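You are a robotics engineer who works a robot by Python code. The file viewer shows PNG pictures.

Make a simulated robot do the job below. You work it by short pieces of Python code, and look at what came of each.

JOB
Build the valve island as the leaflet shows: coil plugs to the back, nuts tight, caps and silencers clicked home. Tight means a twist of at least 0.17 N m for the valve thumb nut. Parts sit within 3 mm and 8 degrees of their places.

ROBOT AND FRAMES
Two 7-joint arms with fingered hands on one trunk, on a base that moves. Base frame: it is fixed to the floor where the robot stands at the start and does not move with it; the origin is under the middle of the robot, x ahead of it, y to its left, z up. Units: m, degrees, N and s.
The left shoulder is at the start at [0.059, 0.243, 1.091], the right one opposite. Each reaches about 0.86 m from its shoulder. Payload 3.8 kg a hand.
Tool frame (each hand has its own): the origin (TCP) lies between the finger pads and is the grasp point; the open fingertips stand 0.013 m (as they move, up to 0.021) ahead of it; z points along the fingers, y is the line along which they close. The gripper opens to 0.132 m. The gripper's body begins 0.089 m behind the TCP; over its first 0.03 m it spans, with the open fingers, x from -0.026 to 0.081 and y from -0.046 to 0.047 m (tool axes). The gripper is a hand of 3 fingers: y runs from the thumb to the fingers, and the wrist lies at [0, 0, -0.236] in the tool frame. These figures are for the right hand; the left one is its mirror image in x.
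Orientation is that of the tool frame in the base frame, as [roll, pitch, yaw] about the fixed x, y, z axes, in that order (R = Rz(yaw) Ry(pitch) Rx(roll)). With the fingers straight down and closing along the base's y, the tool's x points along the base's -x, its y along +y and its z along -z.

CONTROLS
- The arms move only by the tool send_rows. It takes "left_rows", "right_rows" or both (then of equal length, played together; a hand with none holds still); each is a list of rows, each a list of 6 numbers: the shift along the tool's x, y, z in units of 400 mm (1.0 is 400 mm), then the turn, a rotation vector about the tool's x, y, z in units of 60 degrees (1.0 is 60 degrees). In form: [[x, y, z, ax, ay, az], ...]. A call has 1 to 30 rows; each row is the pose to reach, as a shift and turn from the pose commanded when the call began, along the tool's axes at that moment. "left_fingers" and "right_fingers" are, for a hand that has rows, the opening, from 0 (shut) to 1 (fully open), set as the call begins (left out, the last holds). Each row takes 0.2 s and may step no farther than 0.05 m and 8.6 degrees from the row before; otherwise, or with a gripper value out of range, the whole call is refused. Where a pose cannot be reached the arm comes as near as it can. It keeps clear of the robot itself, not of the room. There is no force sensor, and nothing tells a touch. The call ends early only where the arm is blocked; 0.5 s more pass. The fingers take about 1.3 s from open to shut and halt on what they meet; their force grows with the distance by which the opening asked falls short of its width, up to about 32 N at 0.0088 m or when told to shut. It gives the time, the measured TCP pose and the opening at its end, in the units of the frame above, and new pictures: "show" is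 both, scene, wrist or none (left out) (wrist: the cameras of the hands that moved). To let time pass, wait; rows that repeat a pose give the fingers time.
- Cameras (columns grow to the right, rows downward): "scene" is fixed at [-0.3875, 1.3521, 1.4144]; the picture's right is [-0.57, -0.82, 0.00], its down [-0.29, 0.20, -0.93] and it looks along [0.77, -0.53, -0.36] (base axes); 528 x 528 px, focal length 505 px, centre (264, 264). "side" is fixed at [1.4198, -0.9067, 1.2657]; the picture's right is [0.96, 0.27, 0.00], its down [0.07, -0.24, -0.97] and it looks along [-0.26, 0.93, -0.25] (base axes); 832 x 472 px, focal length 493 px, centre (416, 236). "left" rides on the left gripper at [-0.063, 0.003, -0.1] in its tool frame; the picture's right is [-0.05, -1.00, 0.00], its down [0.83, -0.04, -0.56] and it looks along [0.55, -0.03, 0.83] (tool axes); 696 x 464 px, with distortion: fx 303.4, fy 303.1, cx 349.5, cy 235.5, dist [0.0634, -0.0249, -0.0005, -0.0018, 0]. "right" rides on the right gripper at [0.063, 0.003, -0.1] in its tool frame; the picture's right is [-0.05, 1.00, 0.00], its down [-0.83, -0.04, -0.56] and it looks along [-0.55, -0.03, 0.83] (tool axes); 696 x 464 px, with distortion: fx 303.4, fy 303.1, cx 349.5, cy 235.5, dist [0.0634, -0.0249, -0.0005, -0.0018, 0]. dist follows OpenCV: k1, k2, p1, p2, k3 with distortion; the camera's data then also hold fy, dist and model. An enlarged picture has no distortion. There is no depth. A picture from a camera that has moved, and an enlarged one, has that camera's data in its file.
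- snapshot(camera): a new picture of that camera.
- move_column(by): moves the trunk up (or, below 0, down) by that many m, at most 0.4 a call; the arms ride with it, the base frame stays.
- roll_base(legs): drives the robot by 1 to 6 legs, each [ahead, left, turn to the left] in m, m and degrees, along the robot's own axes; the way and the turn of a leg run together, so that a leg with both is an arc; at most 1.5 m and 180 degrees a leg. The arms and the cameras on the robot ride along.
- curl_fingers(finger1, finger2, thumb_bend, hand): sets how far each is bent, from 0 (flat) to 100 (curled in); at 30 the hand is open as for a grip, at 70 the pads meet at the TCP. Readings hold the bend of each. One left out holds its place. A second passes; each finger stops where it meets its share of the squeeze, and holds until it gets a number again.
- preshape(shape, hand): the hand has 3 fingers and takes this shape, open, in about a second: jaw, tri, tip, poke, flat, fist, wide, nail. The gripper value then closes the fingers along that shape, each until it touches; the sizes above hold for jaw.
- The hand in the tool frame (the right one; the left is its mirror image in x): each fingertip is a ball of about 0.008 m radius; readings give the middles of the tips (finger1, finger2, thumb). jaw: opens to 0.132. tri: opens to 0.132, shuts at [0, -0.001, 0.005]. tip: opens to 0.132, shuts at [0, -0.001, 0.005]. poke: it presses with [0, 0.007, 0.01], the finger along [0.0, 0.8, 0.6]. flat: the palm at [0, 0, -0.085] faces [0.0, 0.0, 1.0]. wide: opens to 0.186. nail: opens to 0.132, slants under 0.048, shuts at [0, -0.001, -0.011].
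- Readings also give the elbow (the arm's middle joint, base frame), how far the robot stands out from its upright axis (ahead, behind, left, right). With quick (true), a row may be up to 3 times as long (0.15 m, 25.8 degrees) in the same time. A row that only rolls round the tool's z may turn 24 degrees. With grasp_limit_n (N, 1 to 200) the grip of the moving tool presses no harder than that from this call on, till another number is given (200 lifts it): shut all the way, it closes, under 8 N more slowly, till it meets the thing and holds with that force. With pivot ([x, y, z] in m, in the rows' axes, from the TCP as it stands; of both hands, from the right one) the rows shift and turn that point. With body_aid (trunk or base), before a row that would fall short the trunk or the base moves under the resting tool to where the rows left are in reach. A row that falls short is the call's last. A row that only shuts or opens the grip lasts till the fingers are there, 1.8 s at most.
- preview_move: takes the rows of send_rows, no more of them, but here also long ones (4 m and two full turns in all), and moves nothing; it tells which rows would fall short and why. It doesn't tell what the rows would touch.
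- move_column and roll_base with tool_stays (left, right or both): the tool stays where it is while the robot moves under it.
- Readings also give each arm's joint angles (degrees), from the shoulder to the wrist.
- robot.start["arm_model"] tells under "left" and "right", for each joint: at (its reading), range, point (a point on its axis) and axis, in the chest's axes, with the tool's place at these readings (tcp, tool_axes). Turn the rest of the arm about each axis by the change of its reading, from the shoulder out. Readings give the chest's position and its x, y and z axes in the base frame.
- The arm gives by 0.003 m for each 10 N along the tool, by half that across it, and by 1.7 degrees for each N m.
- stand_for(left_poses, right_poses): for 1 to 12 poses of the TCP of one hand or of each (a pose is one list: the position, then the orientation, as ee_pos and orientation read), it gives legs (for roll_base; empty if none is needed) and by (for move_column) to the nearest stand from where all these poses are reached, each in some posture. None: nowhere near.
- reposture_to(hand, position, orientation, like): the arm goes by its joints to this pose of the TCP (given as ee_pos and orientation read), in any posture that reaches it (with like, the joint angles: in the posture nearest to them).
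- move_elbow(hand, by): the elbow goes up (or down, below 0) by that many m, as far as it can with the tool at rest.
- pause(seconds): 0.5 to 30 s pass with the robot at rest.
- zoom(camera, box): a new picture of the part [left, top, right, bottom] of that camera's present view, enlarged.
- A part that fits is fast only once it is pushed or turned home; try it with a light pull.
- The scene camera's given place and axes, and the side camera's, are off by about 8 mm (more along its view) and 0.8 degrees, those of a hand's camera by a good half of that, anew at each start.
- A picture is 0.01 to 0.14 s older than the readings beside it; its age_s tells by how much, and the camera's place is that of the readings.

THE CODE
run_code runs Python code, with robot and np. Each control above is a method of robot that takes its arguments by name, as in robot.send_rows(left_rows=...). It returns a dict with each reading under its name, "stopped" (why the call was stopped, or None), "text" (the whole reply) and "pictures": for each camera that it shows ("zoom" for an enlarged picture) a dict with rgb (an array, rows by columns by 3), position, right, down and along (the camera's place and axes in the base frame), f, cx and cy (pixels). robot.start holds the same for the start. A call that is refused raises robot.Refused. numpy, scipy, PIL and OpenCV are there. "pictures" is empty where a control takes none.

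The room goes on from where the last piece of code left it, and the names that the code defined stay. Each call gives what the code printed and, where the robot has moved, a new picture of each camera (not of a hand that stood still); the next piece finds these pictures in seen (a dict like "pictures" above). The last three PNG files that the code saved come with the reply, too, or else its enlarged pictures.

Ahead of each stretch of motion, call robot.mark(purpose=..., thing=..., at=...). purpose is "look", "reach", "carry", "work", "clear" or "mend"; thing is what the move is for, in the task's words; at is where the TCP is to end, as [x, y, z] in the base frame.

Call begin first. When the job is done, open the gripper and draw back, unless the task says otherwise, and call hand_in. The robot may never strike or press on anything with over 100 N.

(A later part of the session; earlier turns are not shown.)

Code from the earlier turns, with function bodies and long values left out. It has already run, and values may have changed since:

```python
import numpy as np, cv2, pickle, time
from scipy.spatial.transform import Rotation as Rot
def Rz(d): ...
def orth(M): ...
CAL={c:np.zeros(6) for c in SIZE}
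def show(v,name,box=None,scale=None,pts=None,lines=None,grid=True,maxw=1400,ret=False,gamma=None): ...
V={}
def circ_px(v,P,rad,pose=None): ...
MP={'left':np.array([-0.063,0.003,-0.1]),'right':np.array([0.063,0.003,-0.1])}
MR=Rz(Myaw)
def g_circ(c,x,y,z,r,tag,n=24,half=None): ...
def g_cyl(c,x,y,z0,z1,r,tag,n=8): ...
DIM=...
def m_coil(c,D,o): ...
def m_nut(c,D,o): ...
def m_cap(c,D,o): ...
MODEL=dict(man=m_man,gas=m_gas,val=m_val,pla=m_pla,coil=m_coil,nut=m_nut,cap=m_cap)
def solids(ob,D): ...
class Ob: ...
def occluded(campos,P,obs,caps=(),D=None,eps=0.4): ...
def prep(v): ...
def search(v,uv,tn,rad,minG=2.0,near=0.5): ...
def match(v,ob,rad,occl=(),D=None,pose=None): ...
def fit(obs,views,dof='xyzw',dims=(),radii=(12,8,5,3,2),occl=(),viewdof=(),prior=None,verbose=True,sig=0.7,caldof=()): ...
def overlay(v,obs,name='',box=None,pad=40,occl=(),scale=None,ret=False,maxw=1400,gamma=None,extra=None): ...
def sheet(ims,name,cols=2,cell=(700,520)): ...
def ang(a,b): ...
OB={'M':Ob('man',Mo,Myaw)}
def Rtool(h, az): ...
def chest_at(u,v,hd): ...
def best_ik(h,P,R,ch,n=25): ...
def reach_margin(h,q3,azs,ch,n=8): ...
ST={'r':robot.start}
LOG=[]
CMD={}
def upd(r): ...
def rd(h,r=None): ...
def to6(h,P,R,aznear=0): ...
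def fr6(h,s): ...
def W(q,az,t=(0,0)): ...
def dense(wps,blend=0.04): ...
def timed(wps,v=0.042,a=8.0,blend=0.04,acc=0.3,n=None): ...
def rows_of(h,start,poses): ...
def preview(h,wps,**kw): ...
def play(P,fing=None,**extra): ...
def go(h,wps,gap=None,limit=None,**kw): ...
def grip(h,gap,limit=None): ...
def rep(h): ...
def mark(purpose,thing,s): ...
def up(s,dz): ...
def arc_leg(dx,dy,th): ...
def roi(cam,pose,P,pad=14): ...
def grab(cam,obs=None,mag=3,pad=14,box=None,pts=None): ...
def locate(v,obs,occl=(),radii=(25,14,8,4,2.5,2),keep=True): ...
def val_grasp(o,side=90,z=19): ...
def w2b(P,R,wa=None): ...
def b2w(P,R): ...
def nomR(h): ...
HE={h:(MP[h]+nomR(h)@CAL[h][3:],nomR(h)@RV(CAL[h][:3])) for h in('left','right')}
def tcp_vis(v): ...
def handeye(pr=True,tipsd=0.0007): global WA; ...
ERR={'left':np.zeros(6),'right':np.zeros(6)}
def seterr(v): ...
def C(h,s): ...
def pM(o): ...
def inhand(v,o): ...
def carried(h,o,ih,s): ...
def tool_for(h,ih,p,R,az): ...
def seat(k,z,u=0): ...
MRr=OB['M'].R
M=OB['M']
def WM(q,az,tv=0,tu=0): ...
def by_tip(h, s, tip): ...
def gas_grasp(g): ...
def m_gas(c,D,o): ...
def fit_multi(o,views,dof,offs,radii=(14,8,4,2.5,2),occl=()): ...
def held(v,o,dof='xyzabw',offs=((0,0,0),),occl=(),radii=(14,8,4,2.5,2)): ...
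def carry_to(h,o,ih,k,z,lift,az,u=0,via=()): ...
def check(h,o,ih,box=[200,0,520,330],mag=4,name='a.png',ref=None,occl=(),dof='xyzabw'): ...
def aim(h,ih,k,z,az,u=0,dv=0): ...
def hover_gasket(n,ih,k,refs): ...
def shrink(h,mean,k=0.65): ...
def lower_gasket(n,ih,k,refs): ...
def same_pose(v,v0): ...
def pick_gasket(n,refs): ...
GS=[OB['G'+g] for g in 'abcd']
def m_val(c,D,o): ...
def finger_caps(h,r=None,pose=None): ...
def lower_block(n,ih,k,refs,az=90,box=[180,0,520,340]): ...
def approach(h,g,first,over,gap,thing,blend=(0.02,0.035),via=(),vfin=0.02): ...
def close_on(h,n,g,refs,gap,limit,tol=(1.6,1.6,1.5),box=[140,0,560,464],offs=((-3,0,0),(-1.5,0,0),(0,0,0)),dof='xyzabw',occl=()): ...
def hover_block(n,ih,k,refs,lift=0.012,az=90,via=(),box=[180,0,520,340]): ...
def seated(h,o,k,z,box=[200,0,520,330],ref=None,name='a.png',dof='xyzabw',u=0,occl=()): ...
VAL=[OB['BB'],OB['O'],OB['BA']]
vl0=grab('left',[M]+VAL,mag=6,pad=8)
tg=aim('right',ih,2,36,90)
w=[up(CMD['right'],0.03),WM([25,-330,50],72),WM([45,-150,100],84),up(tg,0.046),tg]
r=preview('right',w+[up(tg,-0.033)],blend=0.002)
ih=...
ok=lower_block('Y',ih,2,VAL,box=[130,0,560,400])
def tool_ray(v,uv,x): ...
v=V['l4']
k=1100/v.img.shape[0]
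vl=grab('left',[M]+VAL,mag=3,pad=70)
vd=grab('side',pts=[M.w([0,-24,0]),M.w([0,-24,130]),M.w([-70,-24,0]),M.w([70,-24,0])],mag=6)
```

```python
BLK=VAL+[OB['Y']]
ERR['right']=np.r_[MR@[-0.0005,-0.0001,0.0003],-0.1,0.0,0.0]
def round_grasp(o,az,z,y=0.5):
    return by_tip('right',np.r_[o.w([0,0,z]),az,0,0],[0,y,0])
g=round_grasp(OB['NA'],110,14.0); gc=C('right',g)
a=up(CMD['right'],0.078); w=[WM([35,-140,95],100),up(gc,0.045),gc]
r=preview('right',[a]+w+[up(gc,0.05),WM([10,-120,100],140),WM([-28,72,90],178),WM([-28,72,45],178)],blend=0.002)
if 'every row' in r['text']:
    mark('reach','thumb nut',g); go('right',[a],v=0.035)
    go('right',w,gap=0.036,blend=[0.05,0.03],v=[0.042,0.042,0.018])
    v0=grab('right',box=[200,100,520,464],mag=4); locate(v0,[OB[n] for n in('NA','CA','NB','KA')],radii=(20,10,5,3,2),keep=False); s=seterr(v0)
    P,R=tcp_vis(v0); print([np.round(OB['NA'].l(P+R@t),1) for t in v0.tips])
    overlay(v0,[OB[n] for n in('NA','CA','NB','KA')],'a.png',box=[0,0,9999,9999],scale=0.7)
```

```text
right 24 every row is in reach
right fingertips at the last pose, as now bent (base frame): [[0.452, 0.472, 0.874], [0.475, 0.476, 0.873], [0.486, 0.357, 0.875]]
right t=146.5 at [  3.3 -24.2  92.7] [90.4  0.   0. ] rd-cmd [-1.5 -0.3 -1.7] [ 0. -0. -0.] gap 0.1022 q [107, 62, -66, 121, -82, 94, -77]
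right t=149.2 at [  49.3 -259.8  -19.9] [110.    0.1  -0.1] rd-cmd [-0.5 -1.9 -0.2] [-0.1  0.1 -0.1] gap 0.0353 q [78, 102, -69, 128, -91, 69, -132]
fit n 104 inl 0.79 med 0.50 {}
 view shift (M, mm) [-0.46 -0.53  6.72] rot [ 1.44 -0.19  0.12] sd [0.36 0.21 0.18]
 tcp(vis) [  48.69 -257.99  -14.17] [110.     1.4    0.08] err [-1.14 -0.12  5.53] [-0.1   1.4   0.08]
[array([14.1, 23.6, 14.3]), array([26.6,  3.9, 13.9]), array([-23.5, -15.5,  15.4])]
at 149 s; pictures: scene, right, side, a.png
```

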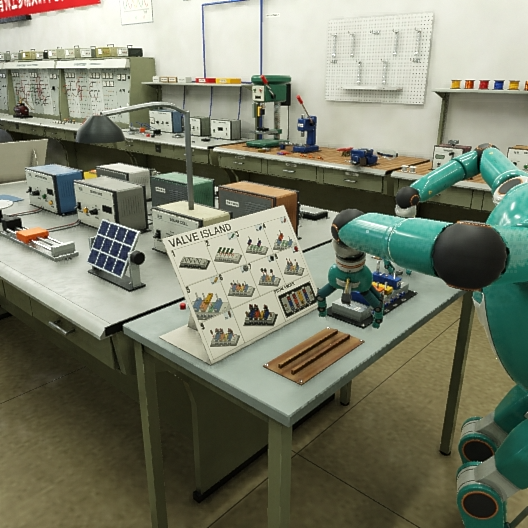

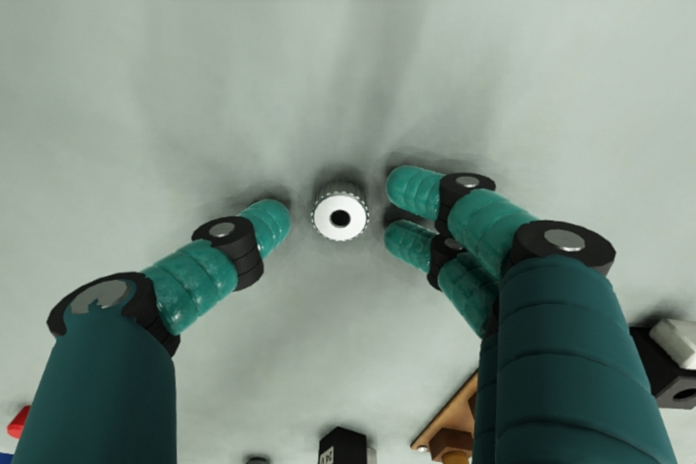

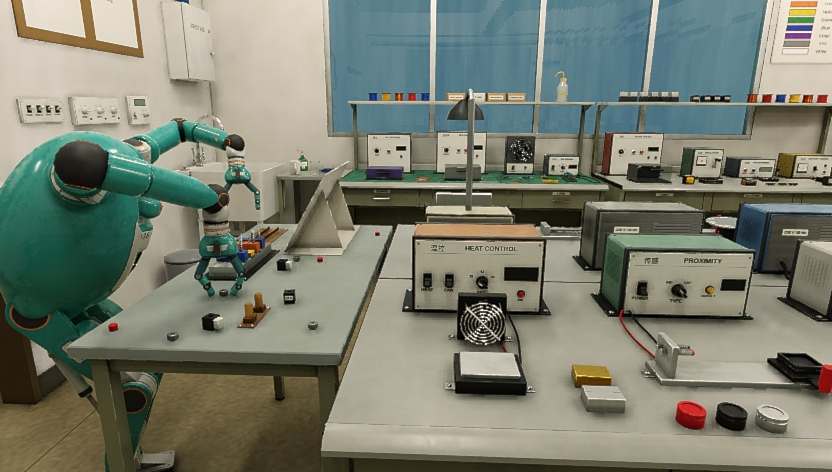

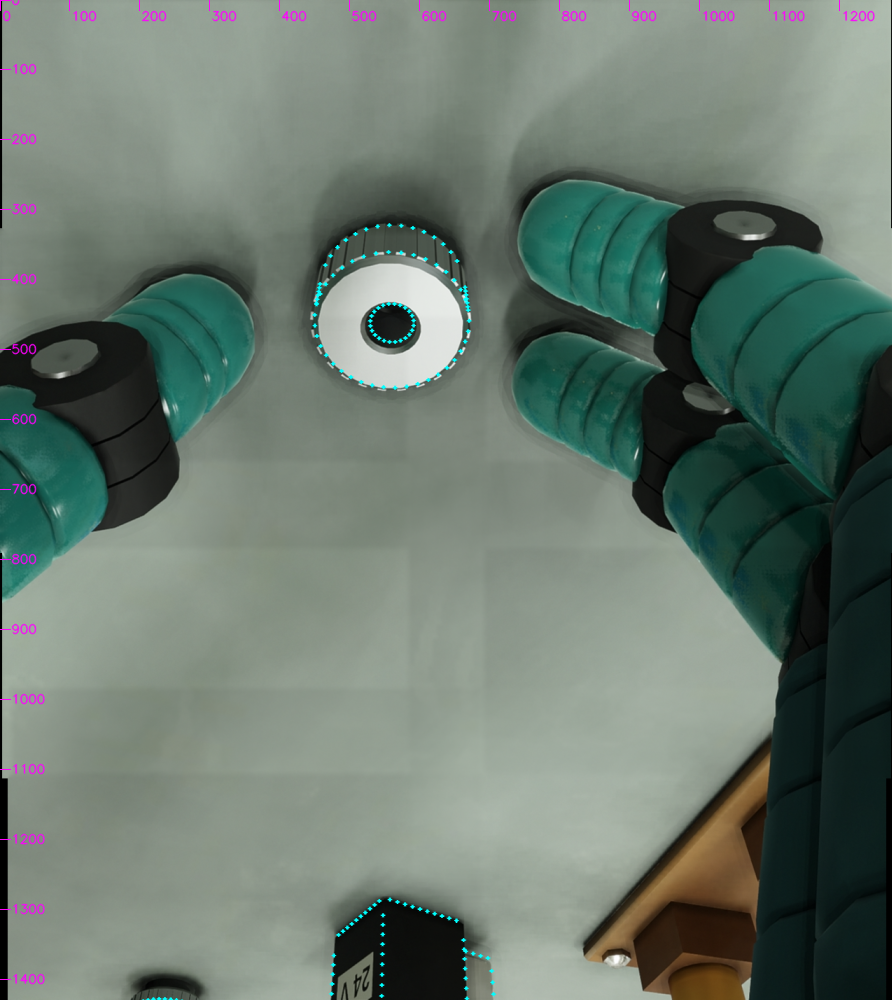

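```python
lib=r'''
DIM.update(ntr=10,nhr=4.1,nH=14,nr=10.9,nb=4)
def m_nut(c,D,o):
    return g_circ(c,0,0,D['nH'],D['ntr'],'nt',40)+g_circ(c,0,0,D['nH'],D['nhr'],'nh',24)+g_cyl(c,0,0,D['nb']+1,D['nH']-2,D['nr'],'ns',6)+g_circ(c,0,0,D['nb'],D['nr'],'nb',40,'near')
MODEL['nut']=m_nut
def trust(v,mean=None):
    """camera pose from the stated place, the reading and the command"""
    h=v.cam; Rc=v.R0@nomR(h).T; Pc=v.pos0-Rc@MP[h]
    P1,R1=b2w(Pc,Rc); P2,R2=b2w(*v.rd); P3,R3=fr6(h,v.cmd+ERR[h])
    P=0.45*P1+0.2*P2+0.35*P3; R=orth(0.5*R1+0.45*R2+0.05*R3); t,Q=HE[h]
    p0,R0=v.pose(d=np.zeros(6)); v.d=np.r_[Rot.from_matrix(R@Q@R0.T).as_rotvec(),P+R@t-p0]
'''
open('lib10.py','w').write(lib); exec(lib)
ERR['right']=np.r_[MR@[-0.0005,-0.0001,0.0003],-0.1,0.0,0.0]
trust(v0); seterr(v0)
vd=grab('side',[OB['NA']],mag=6); vd.caps=[]
OB['NA'].p[2]=M.p[2]-0.0339
fit([OB['NA']],[v0],'xy',dims=['ntr','nhr','nr','nb'],radii=(12,8,5,3,2)); print(pM(OB['NA']))
P,R=tcp_vis(v0); print([np.round(OB['NA'].l(P+R@t),1) for t in v0.tips])
sheet([overlay(v0,[OB['NA']],ret=True,pad=60,maxw=700),overlay(vd,[OB['NA']],ret=True,pad=60,maxw=700,extra=[circ_px(vd,P+R@t,0.008) for t in v0.tips])],'a.png',cell=(700,700))
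```

```text
tcp(vis) [  48.91 -259.28  -19.14] [109.94  -0.02  -0.08] err [-0.91 -1.41  0.56] [-0.16 -0.02 -0.08]
fit n 87 inl 0.98 med 0.12 {'ntr': np.float64(9.59), 'nhr': np.float64(4.01), 'nr': np.float64(10.44), 'nb': np.float64(4.1)}
([48.99, -256.92, -33.9], [0.0, 0.0, -12.98])
[array([15.4, 21.5,  8.9]), array([27.8,  1.8,  9.1]), array([-22.3, -17.4,  10.9])]
at 149 s; pictures: a.png
```

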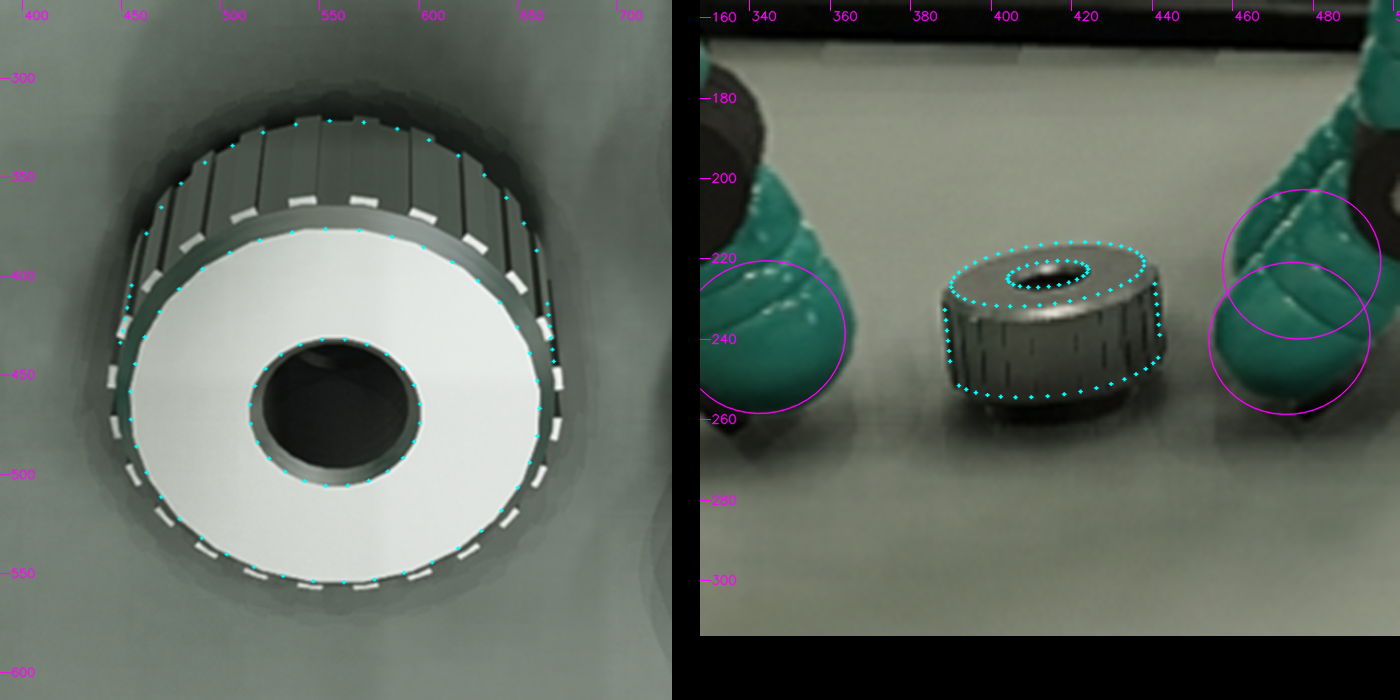

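```python
grip('right',0.0,limit=8); print(ST['r']['right_fingertips'])
v=grab('right',[OB['NA']],mag=6,pad=25); same_pose(v,v0)
ih=held(v,OB['NA'],'xyzab',offs=[(0,0,0),(1,-2,0),(-1,-3,0),(2,-1,0)],radii=(25,14,8,4,2.5,2))
P,R=tcp_vis(v); overlay(v,[OB['NA']],'a.png',box=[0,0,9999,9999],scale=0.8,extra=[circ_px(v,P+R@t,0.008) for t in v.tips])
```

```text
right t=149.9 at [  48.4 -259.4  -21.1] [110.   0.   0.] rd-cmd [-1.4 -1.5 -1.4] [-0.1  0.   0. ] gap 0.0196 q [78, 102, -69, 128, -91, 69, -132]
[[0.0117, 0.0177, 0.0048], [-0.0116, 0.018, 0.0047], [-0.0007, -0.019, 0.0045]]
fit n 83 inl 0.92 med 0.28
 part ([49.36, -257.32, -33.03], [0.06, -0.05, -12.98]) in hand [ 1.55  1.33 13.55] [-179.92   -0.03  122.85]
 tips in part [[8.2, 17.4, 8.7], [21.1, -2.0, 8.9], [-15.9, -12.9, 9.1]]
at 150 s; pictures: scene, right, side, a.png
```

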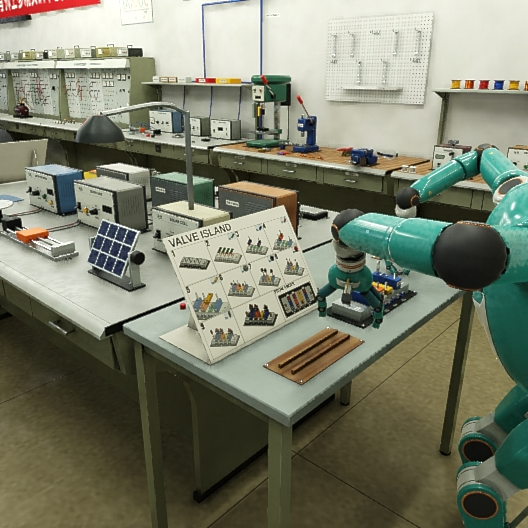

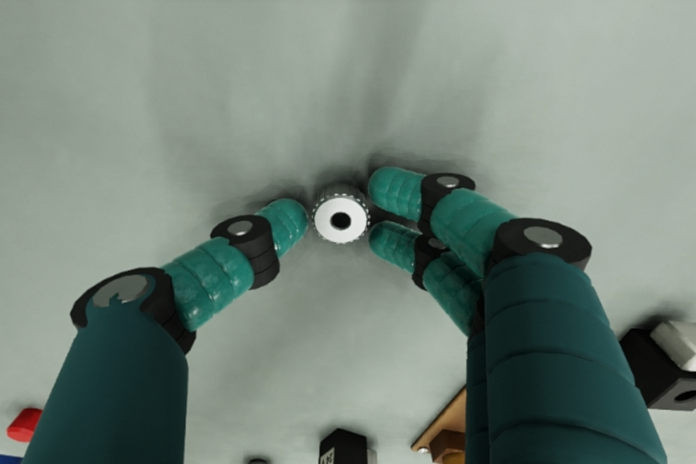

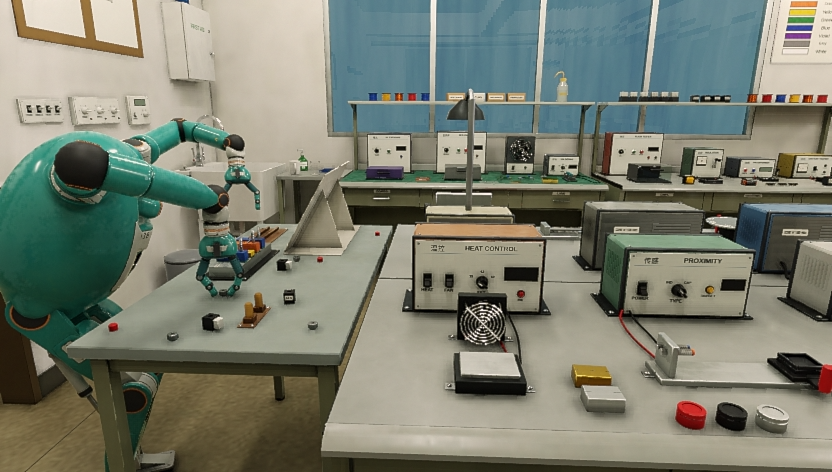

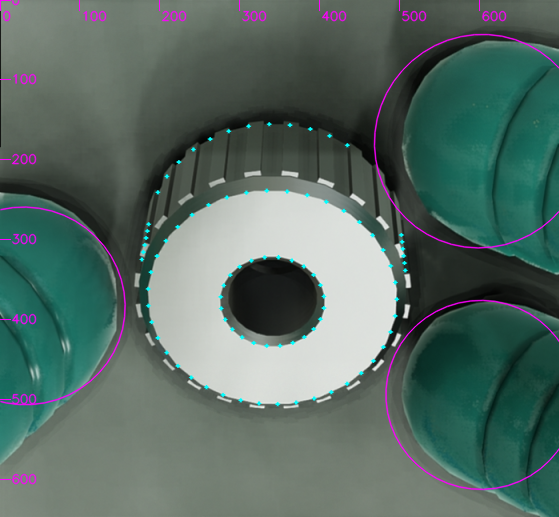

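```python
print(LOG[-1]['right_bend'],LOG[-2]['right_bend'],LOG[-2]['right_fingertips'])
vd=grab('side',[OB['NA']],mag=6); vd.caps=[]
overlay(vd,[OB['NA']],'a.png',pad=70,maxw=1200,extra=[circ_px(vd,P+R@t,0.008) for t in v.tips])
v2=grab('right',[OB['NA']],mag=5,pad=45); show(v2,'b.png',scale=1)
```

```text
[64.0, 64.0, 64.0] [59.0, 59.0, 59.0] [[0.0118, 0.0257, 0.0055], [-0.0115, 0.0255, 0.0054], [-0.0005, -0.0271, 0.0035]]
at 150 s; pictures: a.png, b.png
```

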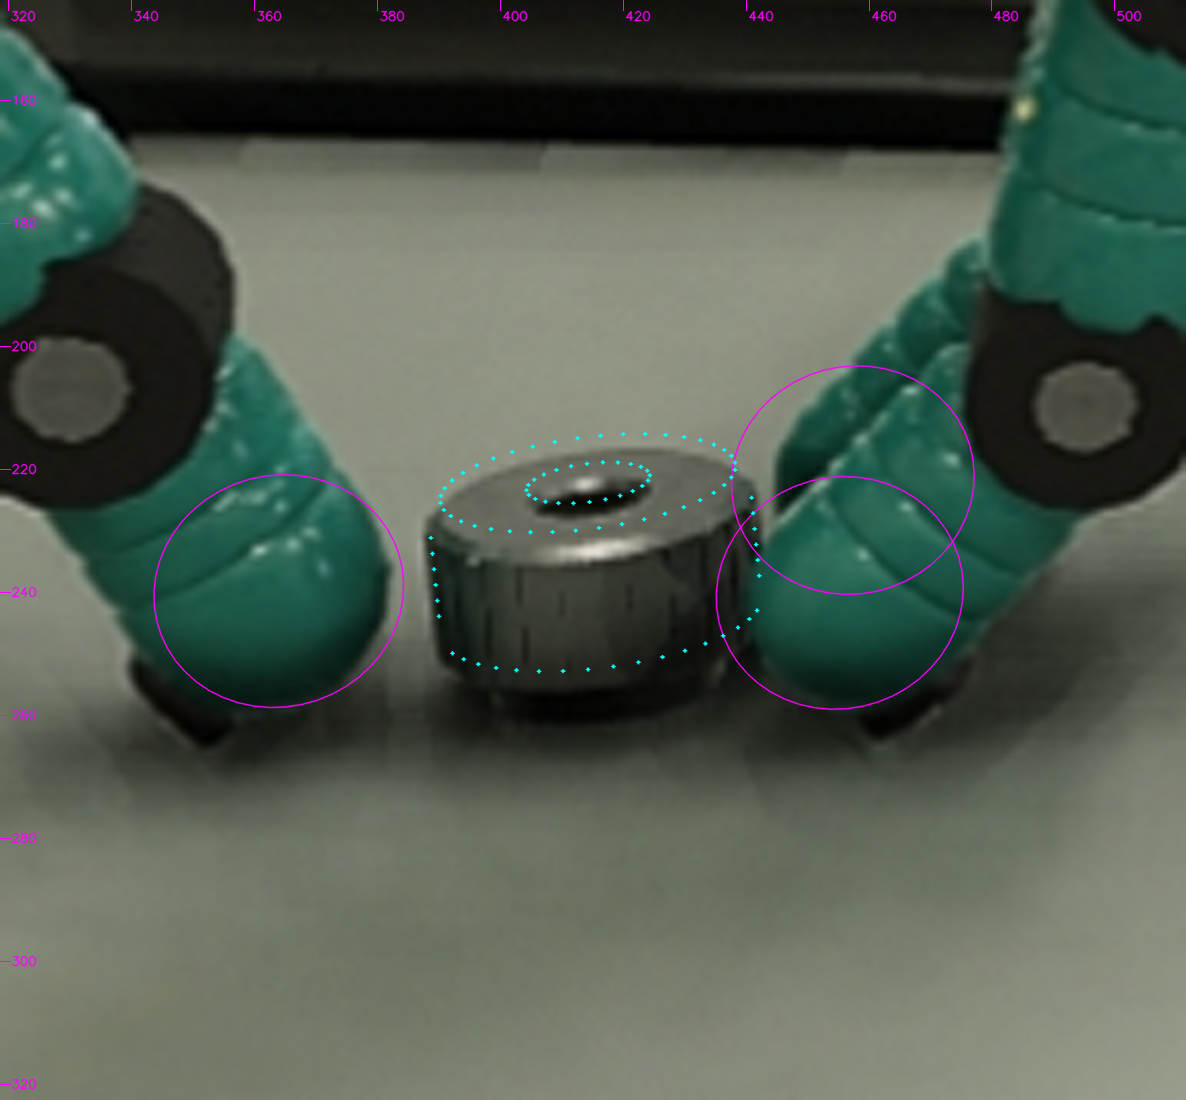

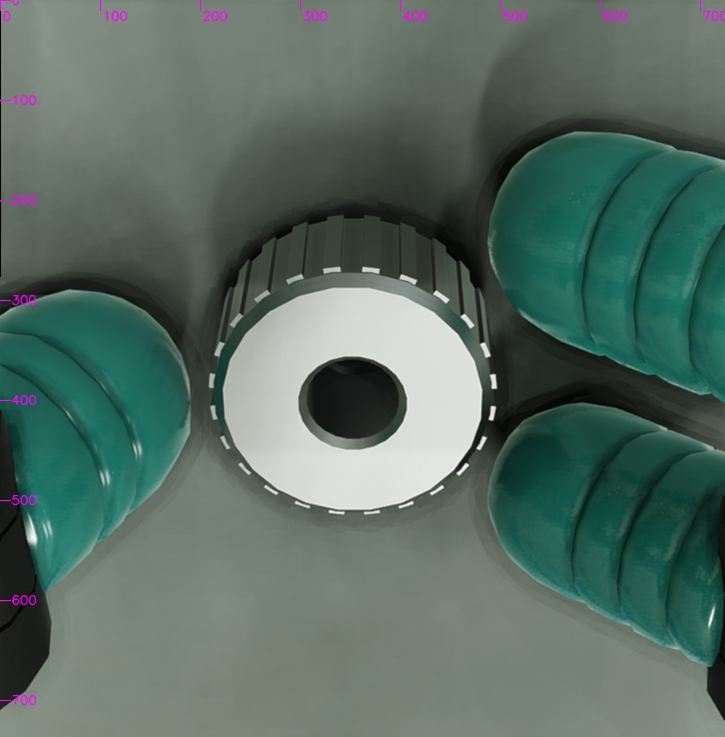

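```python
go('right',[up(CMD['right'],0.0019)],gap=0.0,limit=8,v=0.002,n=3); print(ST['r']['right_fingertips'])
v=grab('right',[OB['NA']],mag=6,pad=25); trust(v); seterr(v)
ih=held(v,OB['NA'],'xyzab',offs=[(0,0,0),(1,-2,0),(-1,-3,0),(2,-1,0),(1,1,-1)],radii=(25,14,8,4,2.5,2))
P,R=tcp_vis(v)
vd=grab('side',[OB['NA']],mag=6); vd.caps=[]
sheet([overlay(v,[OB['NA']],ret=True,pad=160,maxw=700),overlay(vd,[OB['NA']],ret=True,pad=60,maxw=700,extra=[circ_px(vd,P+R@t,0.008) for t in v.tips])],'a.png',cell=(700,700))
```

```text
right t=151.0 at [  49.5 -257.2  -19.4] [110.   0.   0.] rd-cmd [-0.3  0.7 -1.6] [-0.1  0.   0. ] gap 0.0125 q [78, 102, -69, 128, -90, 69, -132]
[[0.0129, 0.0145, 0.005], [-0.0121, 0.0132, 0.0045], [0.0001, -0.015, 0.0043]]
 tcp(vis) [  49.33 -258.05  -17.9 ] [109.92   0.01  -0.01] err [-0.5  -0.18 -0.1 ] [-0.18  0.01 -0.01]
fit n 72 inl 0.97 med 0.29
 part ([50.38, -256.09, -31.44], [-1.18, 0.65, -12.99]) in hand [ 1.34  1.9  13.2 ] [178.81  -0.67 122.85]
 tips in part [[4.2, 16.4, 8.6], [16.7, -5.3, 8.8], [-13.6, -10.4, 8.5]]
at 151 s; pictures: scene, right, side, a.png
```

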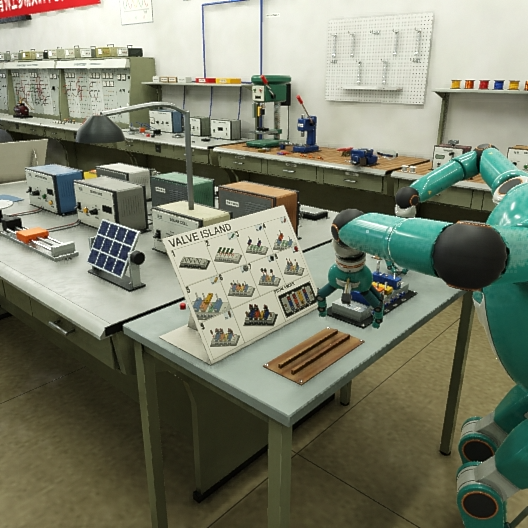

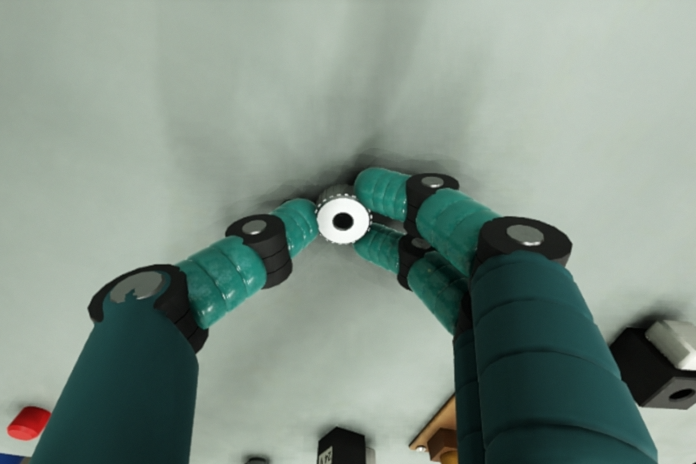

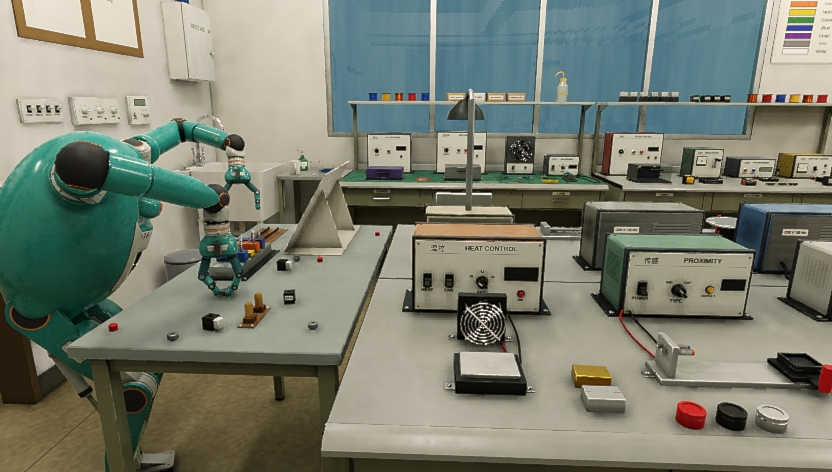

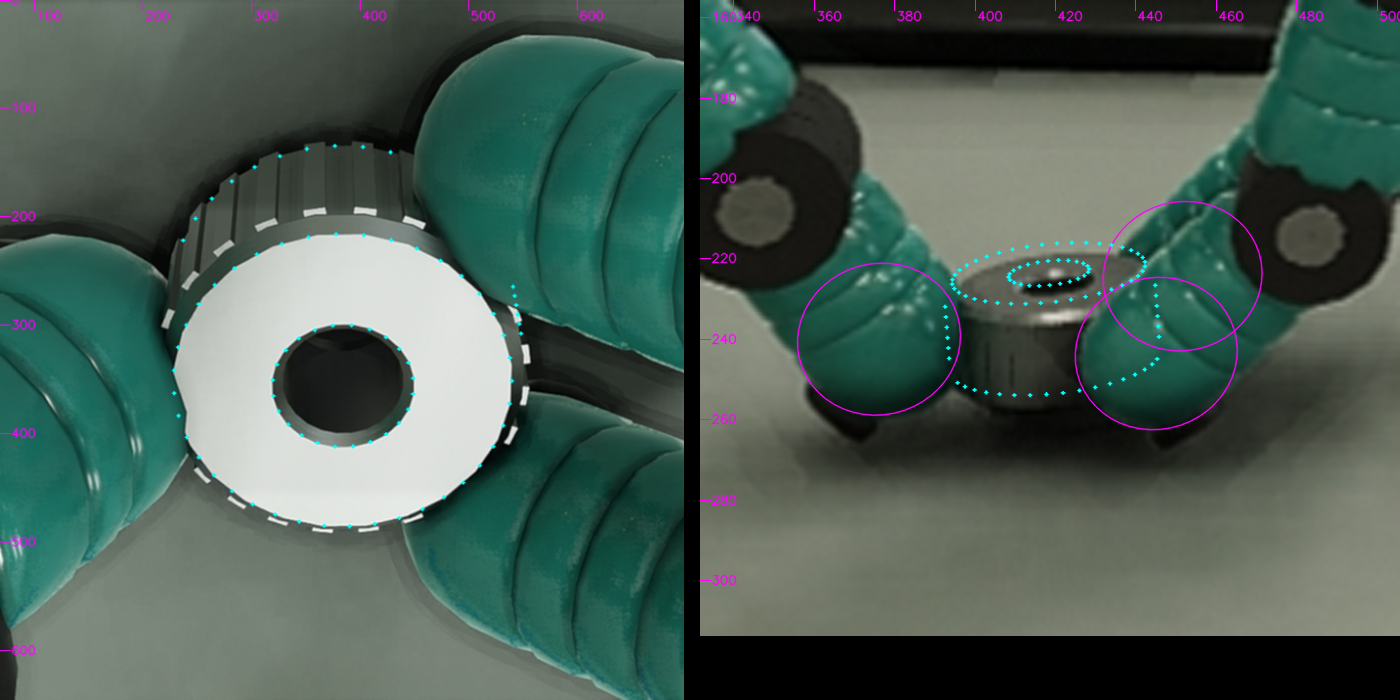

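```python
def round_tool(ihp,p,az):   # TCP pose (tool straight down) that puts the in-hand point ihp at p
    return by_tip('right',np.r_[p,az,0,0],ihp*1000)
def two_view(o,ih,refs,dof='xyzab',box=[130,0,560,400],dims=(),name='a.png',mag=4,offs=((0,0,0),),left=True,occl=()):
    carried('right',o,ih,CMD['right']+ERR['right'])
    v=grab('right',box=box,mag=mag); trust(v); locate(v,[M]+refs,occl=[o]+list(occl),radii=(14,8,4,2.5,2)); s=seterr(v); carried('right',o,ih,s)
    fit_multi(o,[v],dof,offs,(14,8,4,2.5,2),refs); print(' right only',pM(o))
    ims=[]
    if left:
        vl=grab('left',[M,o],mag=6,pad=10); vl.caps=finger_caps('left')+finger_caps('right',pose=tcp_vis(v)); locate(vl,[M]+refs,occl=[o]+list(occl),radii=(10,5,3,2),keep=False)
        fit([o],[v,vl],dof,dims=dims,radii=(6,4,3,2),occl=refs); ST['vl']=vl
        ims.append(overlay(vl,[o],ret=True,pad=130,maxw=700,occl=refs)[::-1,::-1])
    ih=inhand(v,o); P,R=tcp_vis(v); print(' part',pM(o),'in hand',np.round(ih[0]*1000,2),'tips z',[round(o.l(P+R@t)[2],1) for t in v.tips])
    ims.append(overlay(v,[o],ret=True,pad=200,maxw=700,occl=refs)); sheet(ims,name,cell=(700,640)); return v,ih
ERR['right']=np.r_[MR@[-0.0005,0.0,0.0003],-0.1,0.0,0.0]
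tg=C('right',round_tool(ih[0],seat(0,50,-28),178))
w=[up(CMD['right'],0.05),WM([5,-150,98],135),up(tg,0.032),tg]
r=preview('right',w+[up(tg,-0.015)],blend=0.002)
if 'every row' in r['text']:
    mark('carry','thumb nut',tg); go('right',w,blend=[0.03,0.05,0.025],v=[0.025,0.04,0.04,0.015])
    v,ih=two_view(OB['NA'],ih,BLK,dims=['ntr','nhr','nr','nb'])
```

```text
right 15 every row is in reach
right fingertips at the last pose, as now bent (base frame): [[0.462, 0.427, 0.877], [0.486, 0.43, 0.877], [0.48, 0.4, 0.878]]
right t=154.8 at [-27.7  70.1  61.4] [177.9   0.1  -0.1] rd-cmd [-1.4  0.2 -1.8] [-0.2  0.1 -0.1] gap 0.0124 q [108, 44, -69, 112, -88, 94, -156]
fit n 508 inl 0.83 med 0.39 {}
 view shift (M, mm) [-0.22  0.01 -1.25] rot [ 0.06 -0.1   0.02] sd [0.06 0.05 0.04]
 tcp(vis) [-26.89  70.09  62.93] [177.88   0.08  -0.14] err [-0.57  0.18 -0.32] [-0.22  0.08 -0.14]
fit n 70 inl 0.99 med 0.18
 right only ([-27.94, 72.33, 49.29], [-1.23, 0.92, 54.97])
fit n 709 inl 0.97 med 0.20 {}
 view shift (M, mm) [-0.36  0.28  0.16] rot [-0.01 -0.02  0.08] sd [0.1  0.06 0.12]
fit n 75 inl 0.95 med 0.11 {'ntr': np.float64(9.59), 'nhr': np.float64(4.03), 'nr': np.float64(10.41), 'nb': np.float64(4.0)}
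 part ([-27.93, 72.34, 49.28], [-1.22, 0.89, 54.97]) in hand [ 1.25  2.04 13.3 ] tips z [np.float64(8.7), np.float64(9.0), np.float64(8.6)]
at 155 s; pictures: scene, right, side, a.png
```

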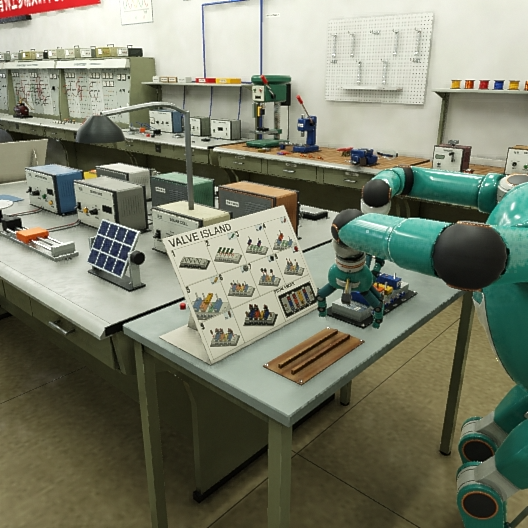

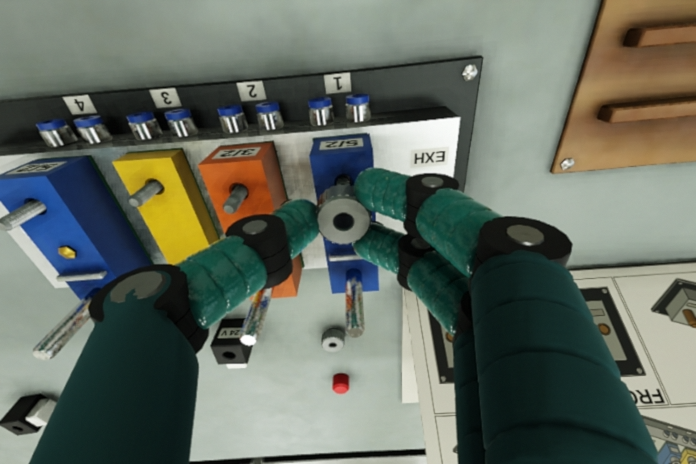

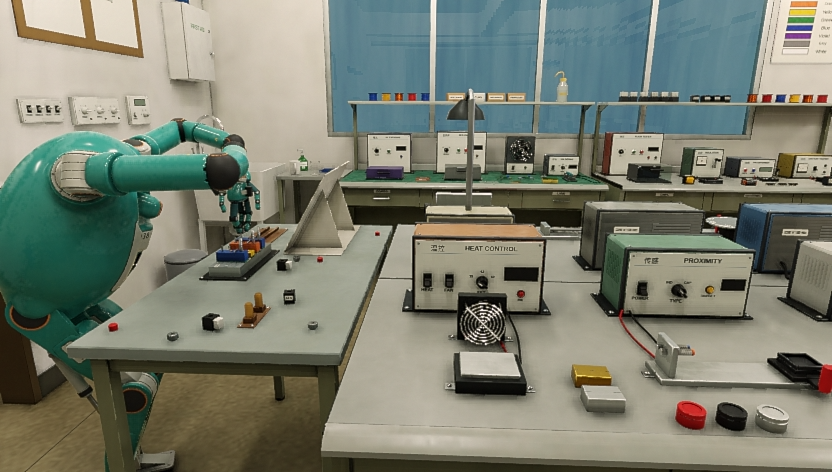

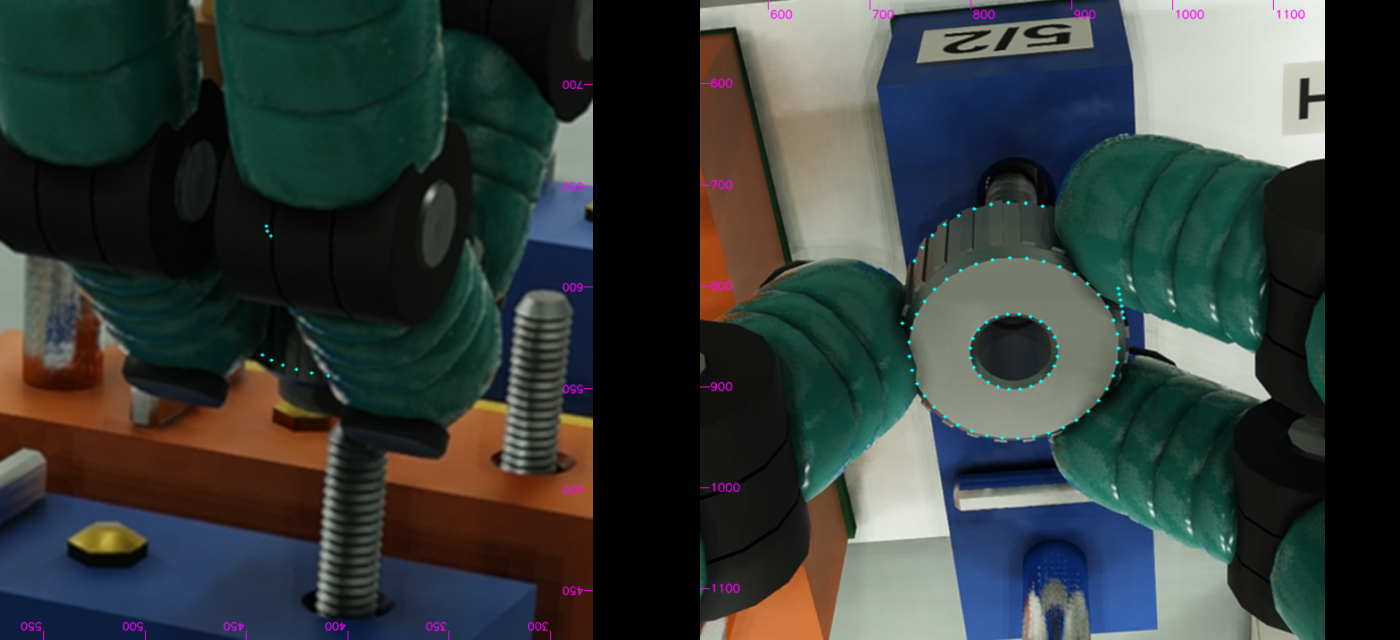

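```python
shrink('right',[-0.5,0,0.2,-0.1,0,0])
def nut_at(k,z,az,ih): return C('right',round_tool(ih[0],seat(k,z,-28),az))
w=[nut_at(0,47.5,178,ih),nut_at(0,41.5,178,ih)]
mark('carry','thumb nut',w[-1]); go('right',w,v=0.003,blend=0.001)
v,ih2=two_view(OB['NA'],ih,BLK,mag=3,offs=[(0,0,0),(0,0,3)])
```

```text
right t=156.4 at [-26.8  69.9  53.5] [177.9   0.   -0.1] rd-cmd [-0.4  0.3 -1.8] [-0.3  0.1 -0.2] gap 0.0125 q [107, 43, -69, 112, -89, 93, -156]
fit n 489 inl 0.89 med 0.39 {}
 view shift (M, mm) [ 0.32 -0.54 -1.47] rot [ 0.1  -0.08  0.01] sd [0.07 0.06 0.05]
 tcp(vis) [-26.64  69.49  55.17] [177.88   0.13  -0.1 ] err [-0.26 -0.16 -0.11] [-0.3   0.18 -0.19]
fit n 76 inl 0.91 med 0.18
 right only ([-27.88, 71.83, 41.71], [-0.5, 1.13, 54.98])
fit n 658 inl 0.97 med 0.20 {}
 view shift (M, mm) [-0.35  0.18  0.12] rot [-0.01 -0.02  0.08] sd [0.11 0.07 0.13]
fit n 81 inl 0.88 med 0.18 {}
 part ([-27.88, 71.83, 41.71], [-0.52, 1.12, 54.98]) in hand [ 1.44  2.12 13.12] tips z [np.float64(8.3), np.float64(8.9), np.float64(8.4)]
at 156 s; pictures: scene, right, side, a.png
```

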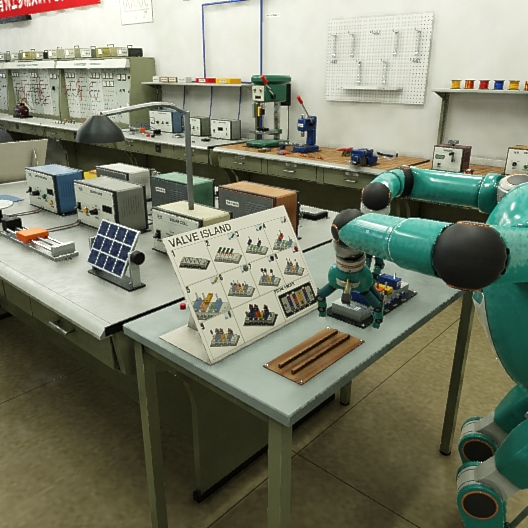

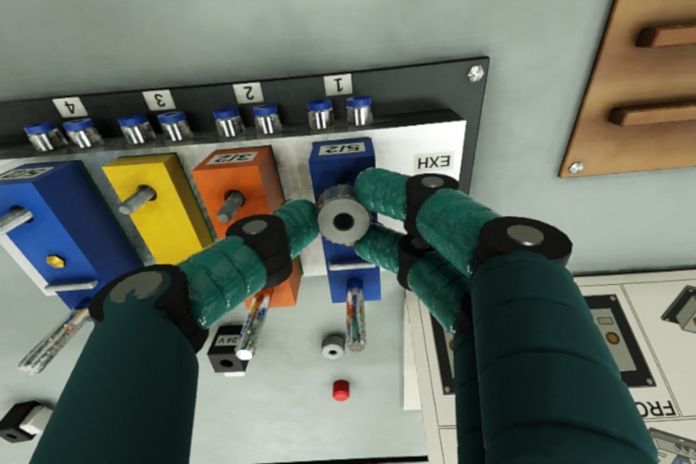

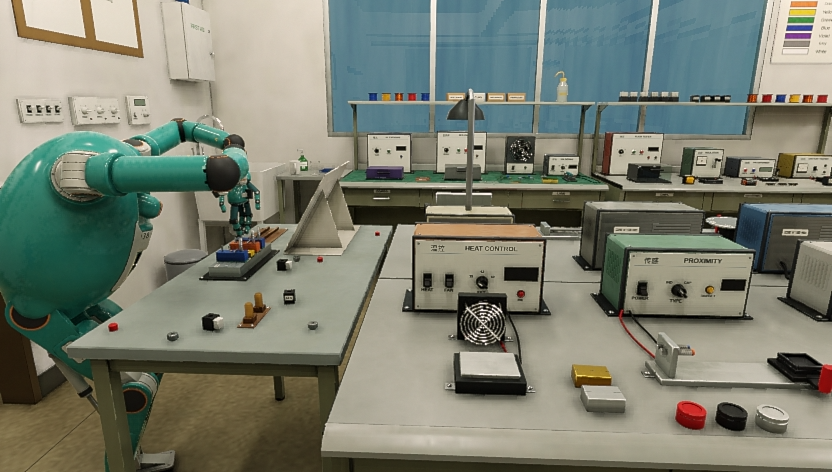

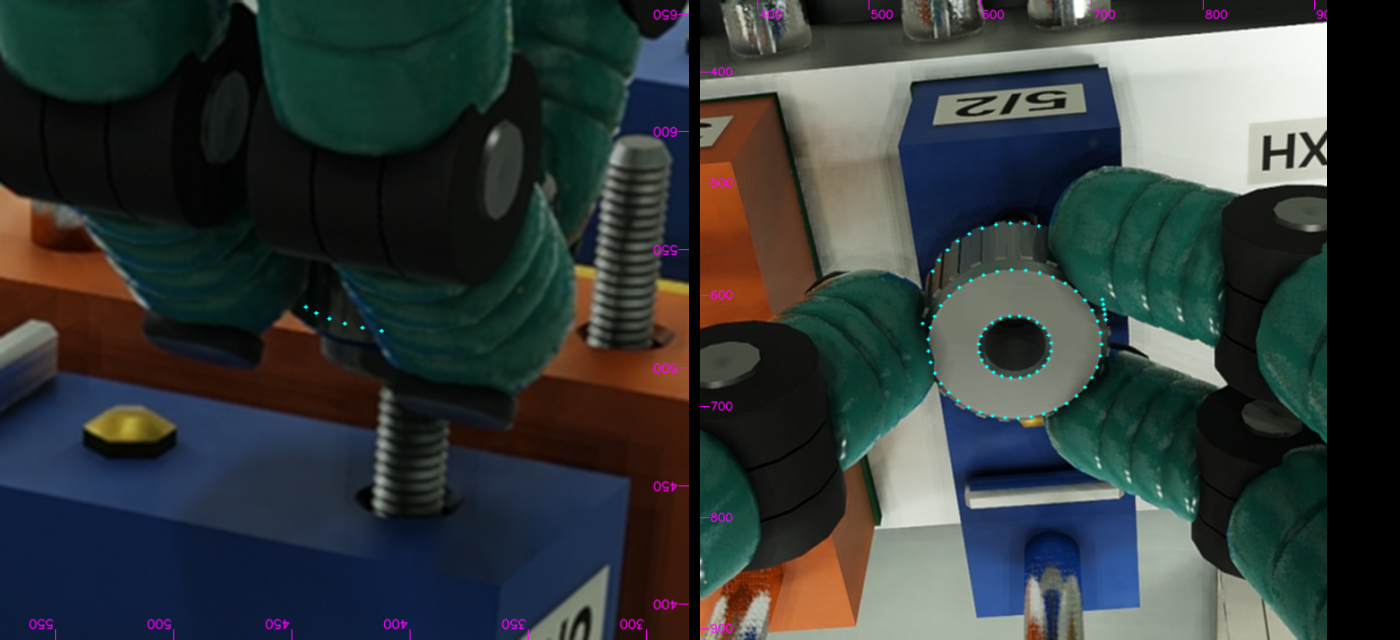

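```python
grip('right',0.024); print(ST['r']['right_fingertips'])
o=OB['NA']; v1=grab('right',box=[250,100,450,330],mag=5); same_pose(v1,v)
vl=grab('left',pts=[seat(0,25,-28),seat(0,60,-28)],mag=6,pad=25); same_pose(vl,ST['vl']); vl.caps=finger_caps('right',pose=tcp_vis(v))
o.p=seat(0,41,-28); o.R=MRr.copy()
fit_multi(o,[v1],'xyz',[(0,0,-d) for d in(0,2,4,6,8,10,12)],(10,6,3,2),BLK); print(pM(o))
sheet([overlay(vl,[o],ret=True,pad=130,maxw=700,occl=BLK)[::-1,::-1],overlay(v1,[o],ret=True,pad=200,maxw=700)],'a.png',cell=(700,640))
```

```text
right t=157.6 at [-26.7  70.   53.6] [177.9   0.   -0.1] rd-cmd [-0.3  0.4 -1.7] [-0.3  0.1 -0.2] gap 0.0226 q [107, 43, -69, 112, -89, 93, -156]
[[0.0119, 0.0198, 0.006], [-0.012, 0.0203, 0.0052], [0.0005, -0.0211, 0.0032]]
fit n 86 inl 0.95 med 0.13
([-28.44, 71.85, 33.5], [0.0, 0.0, 0.0])
at 158 s; pictures: scene, right, side, a.png
```

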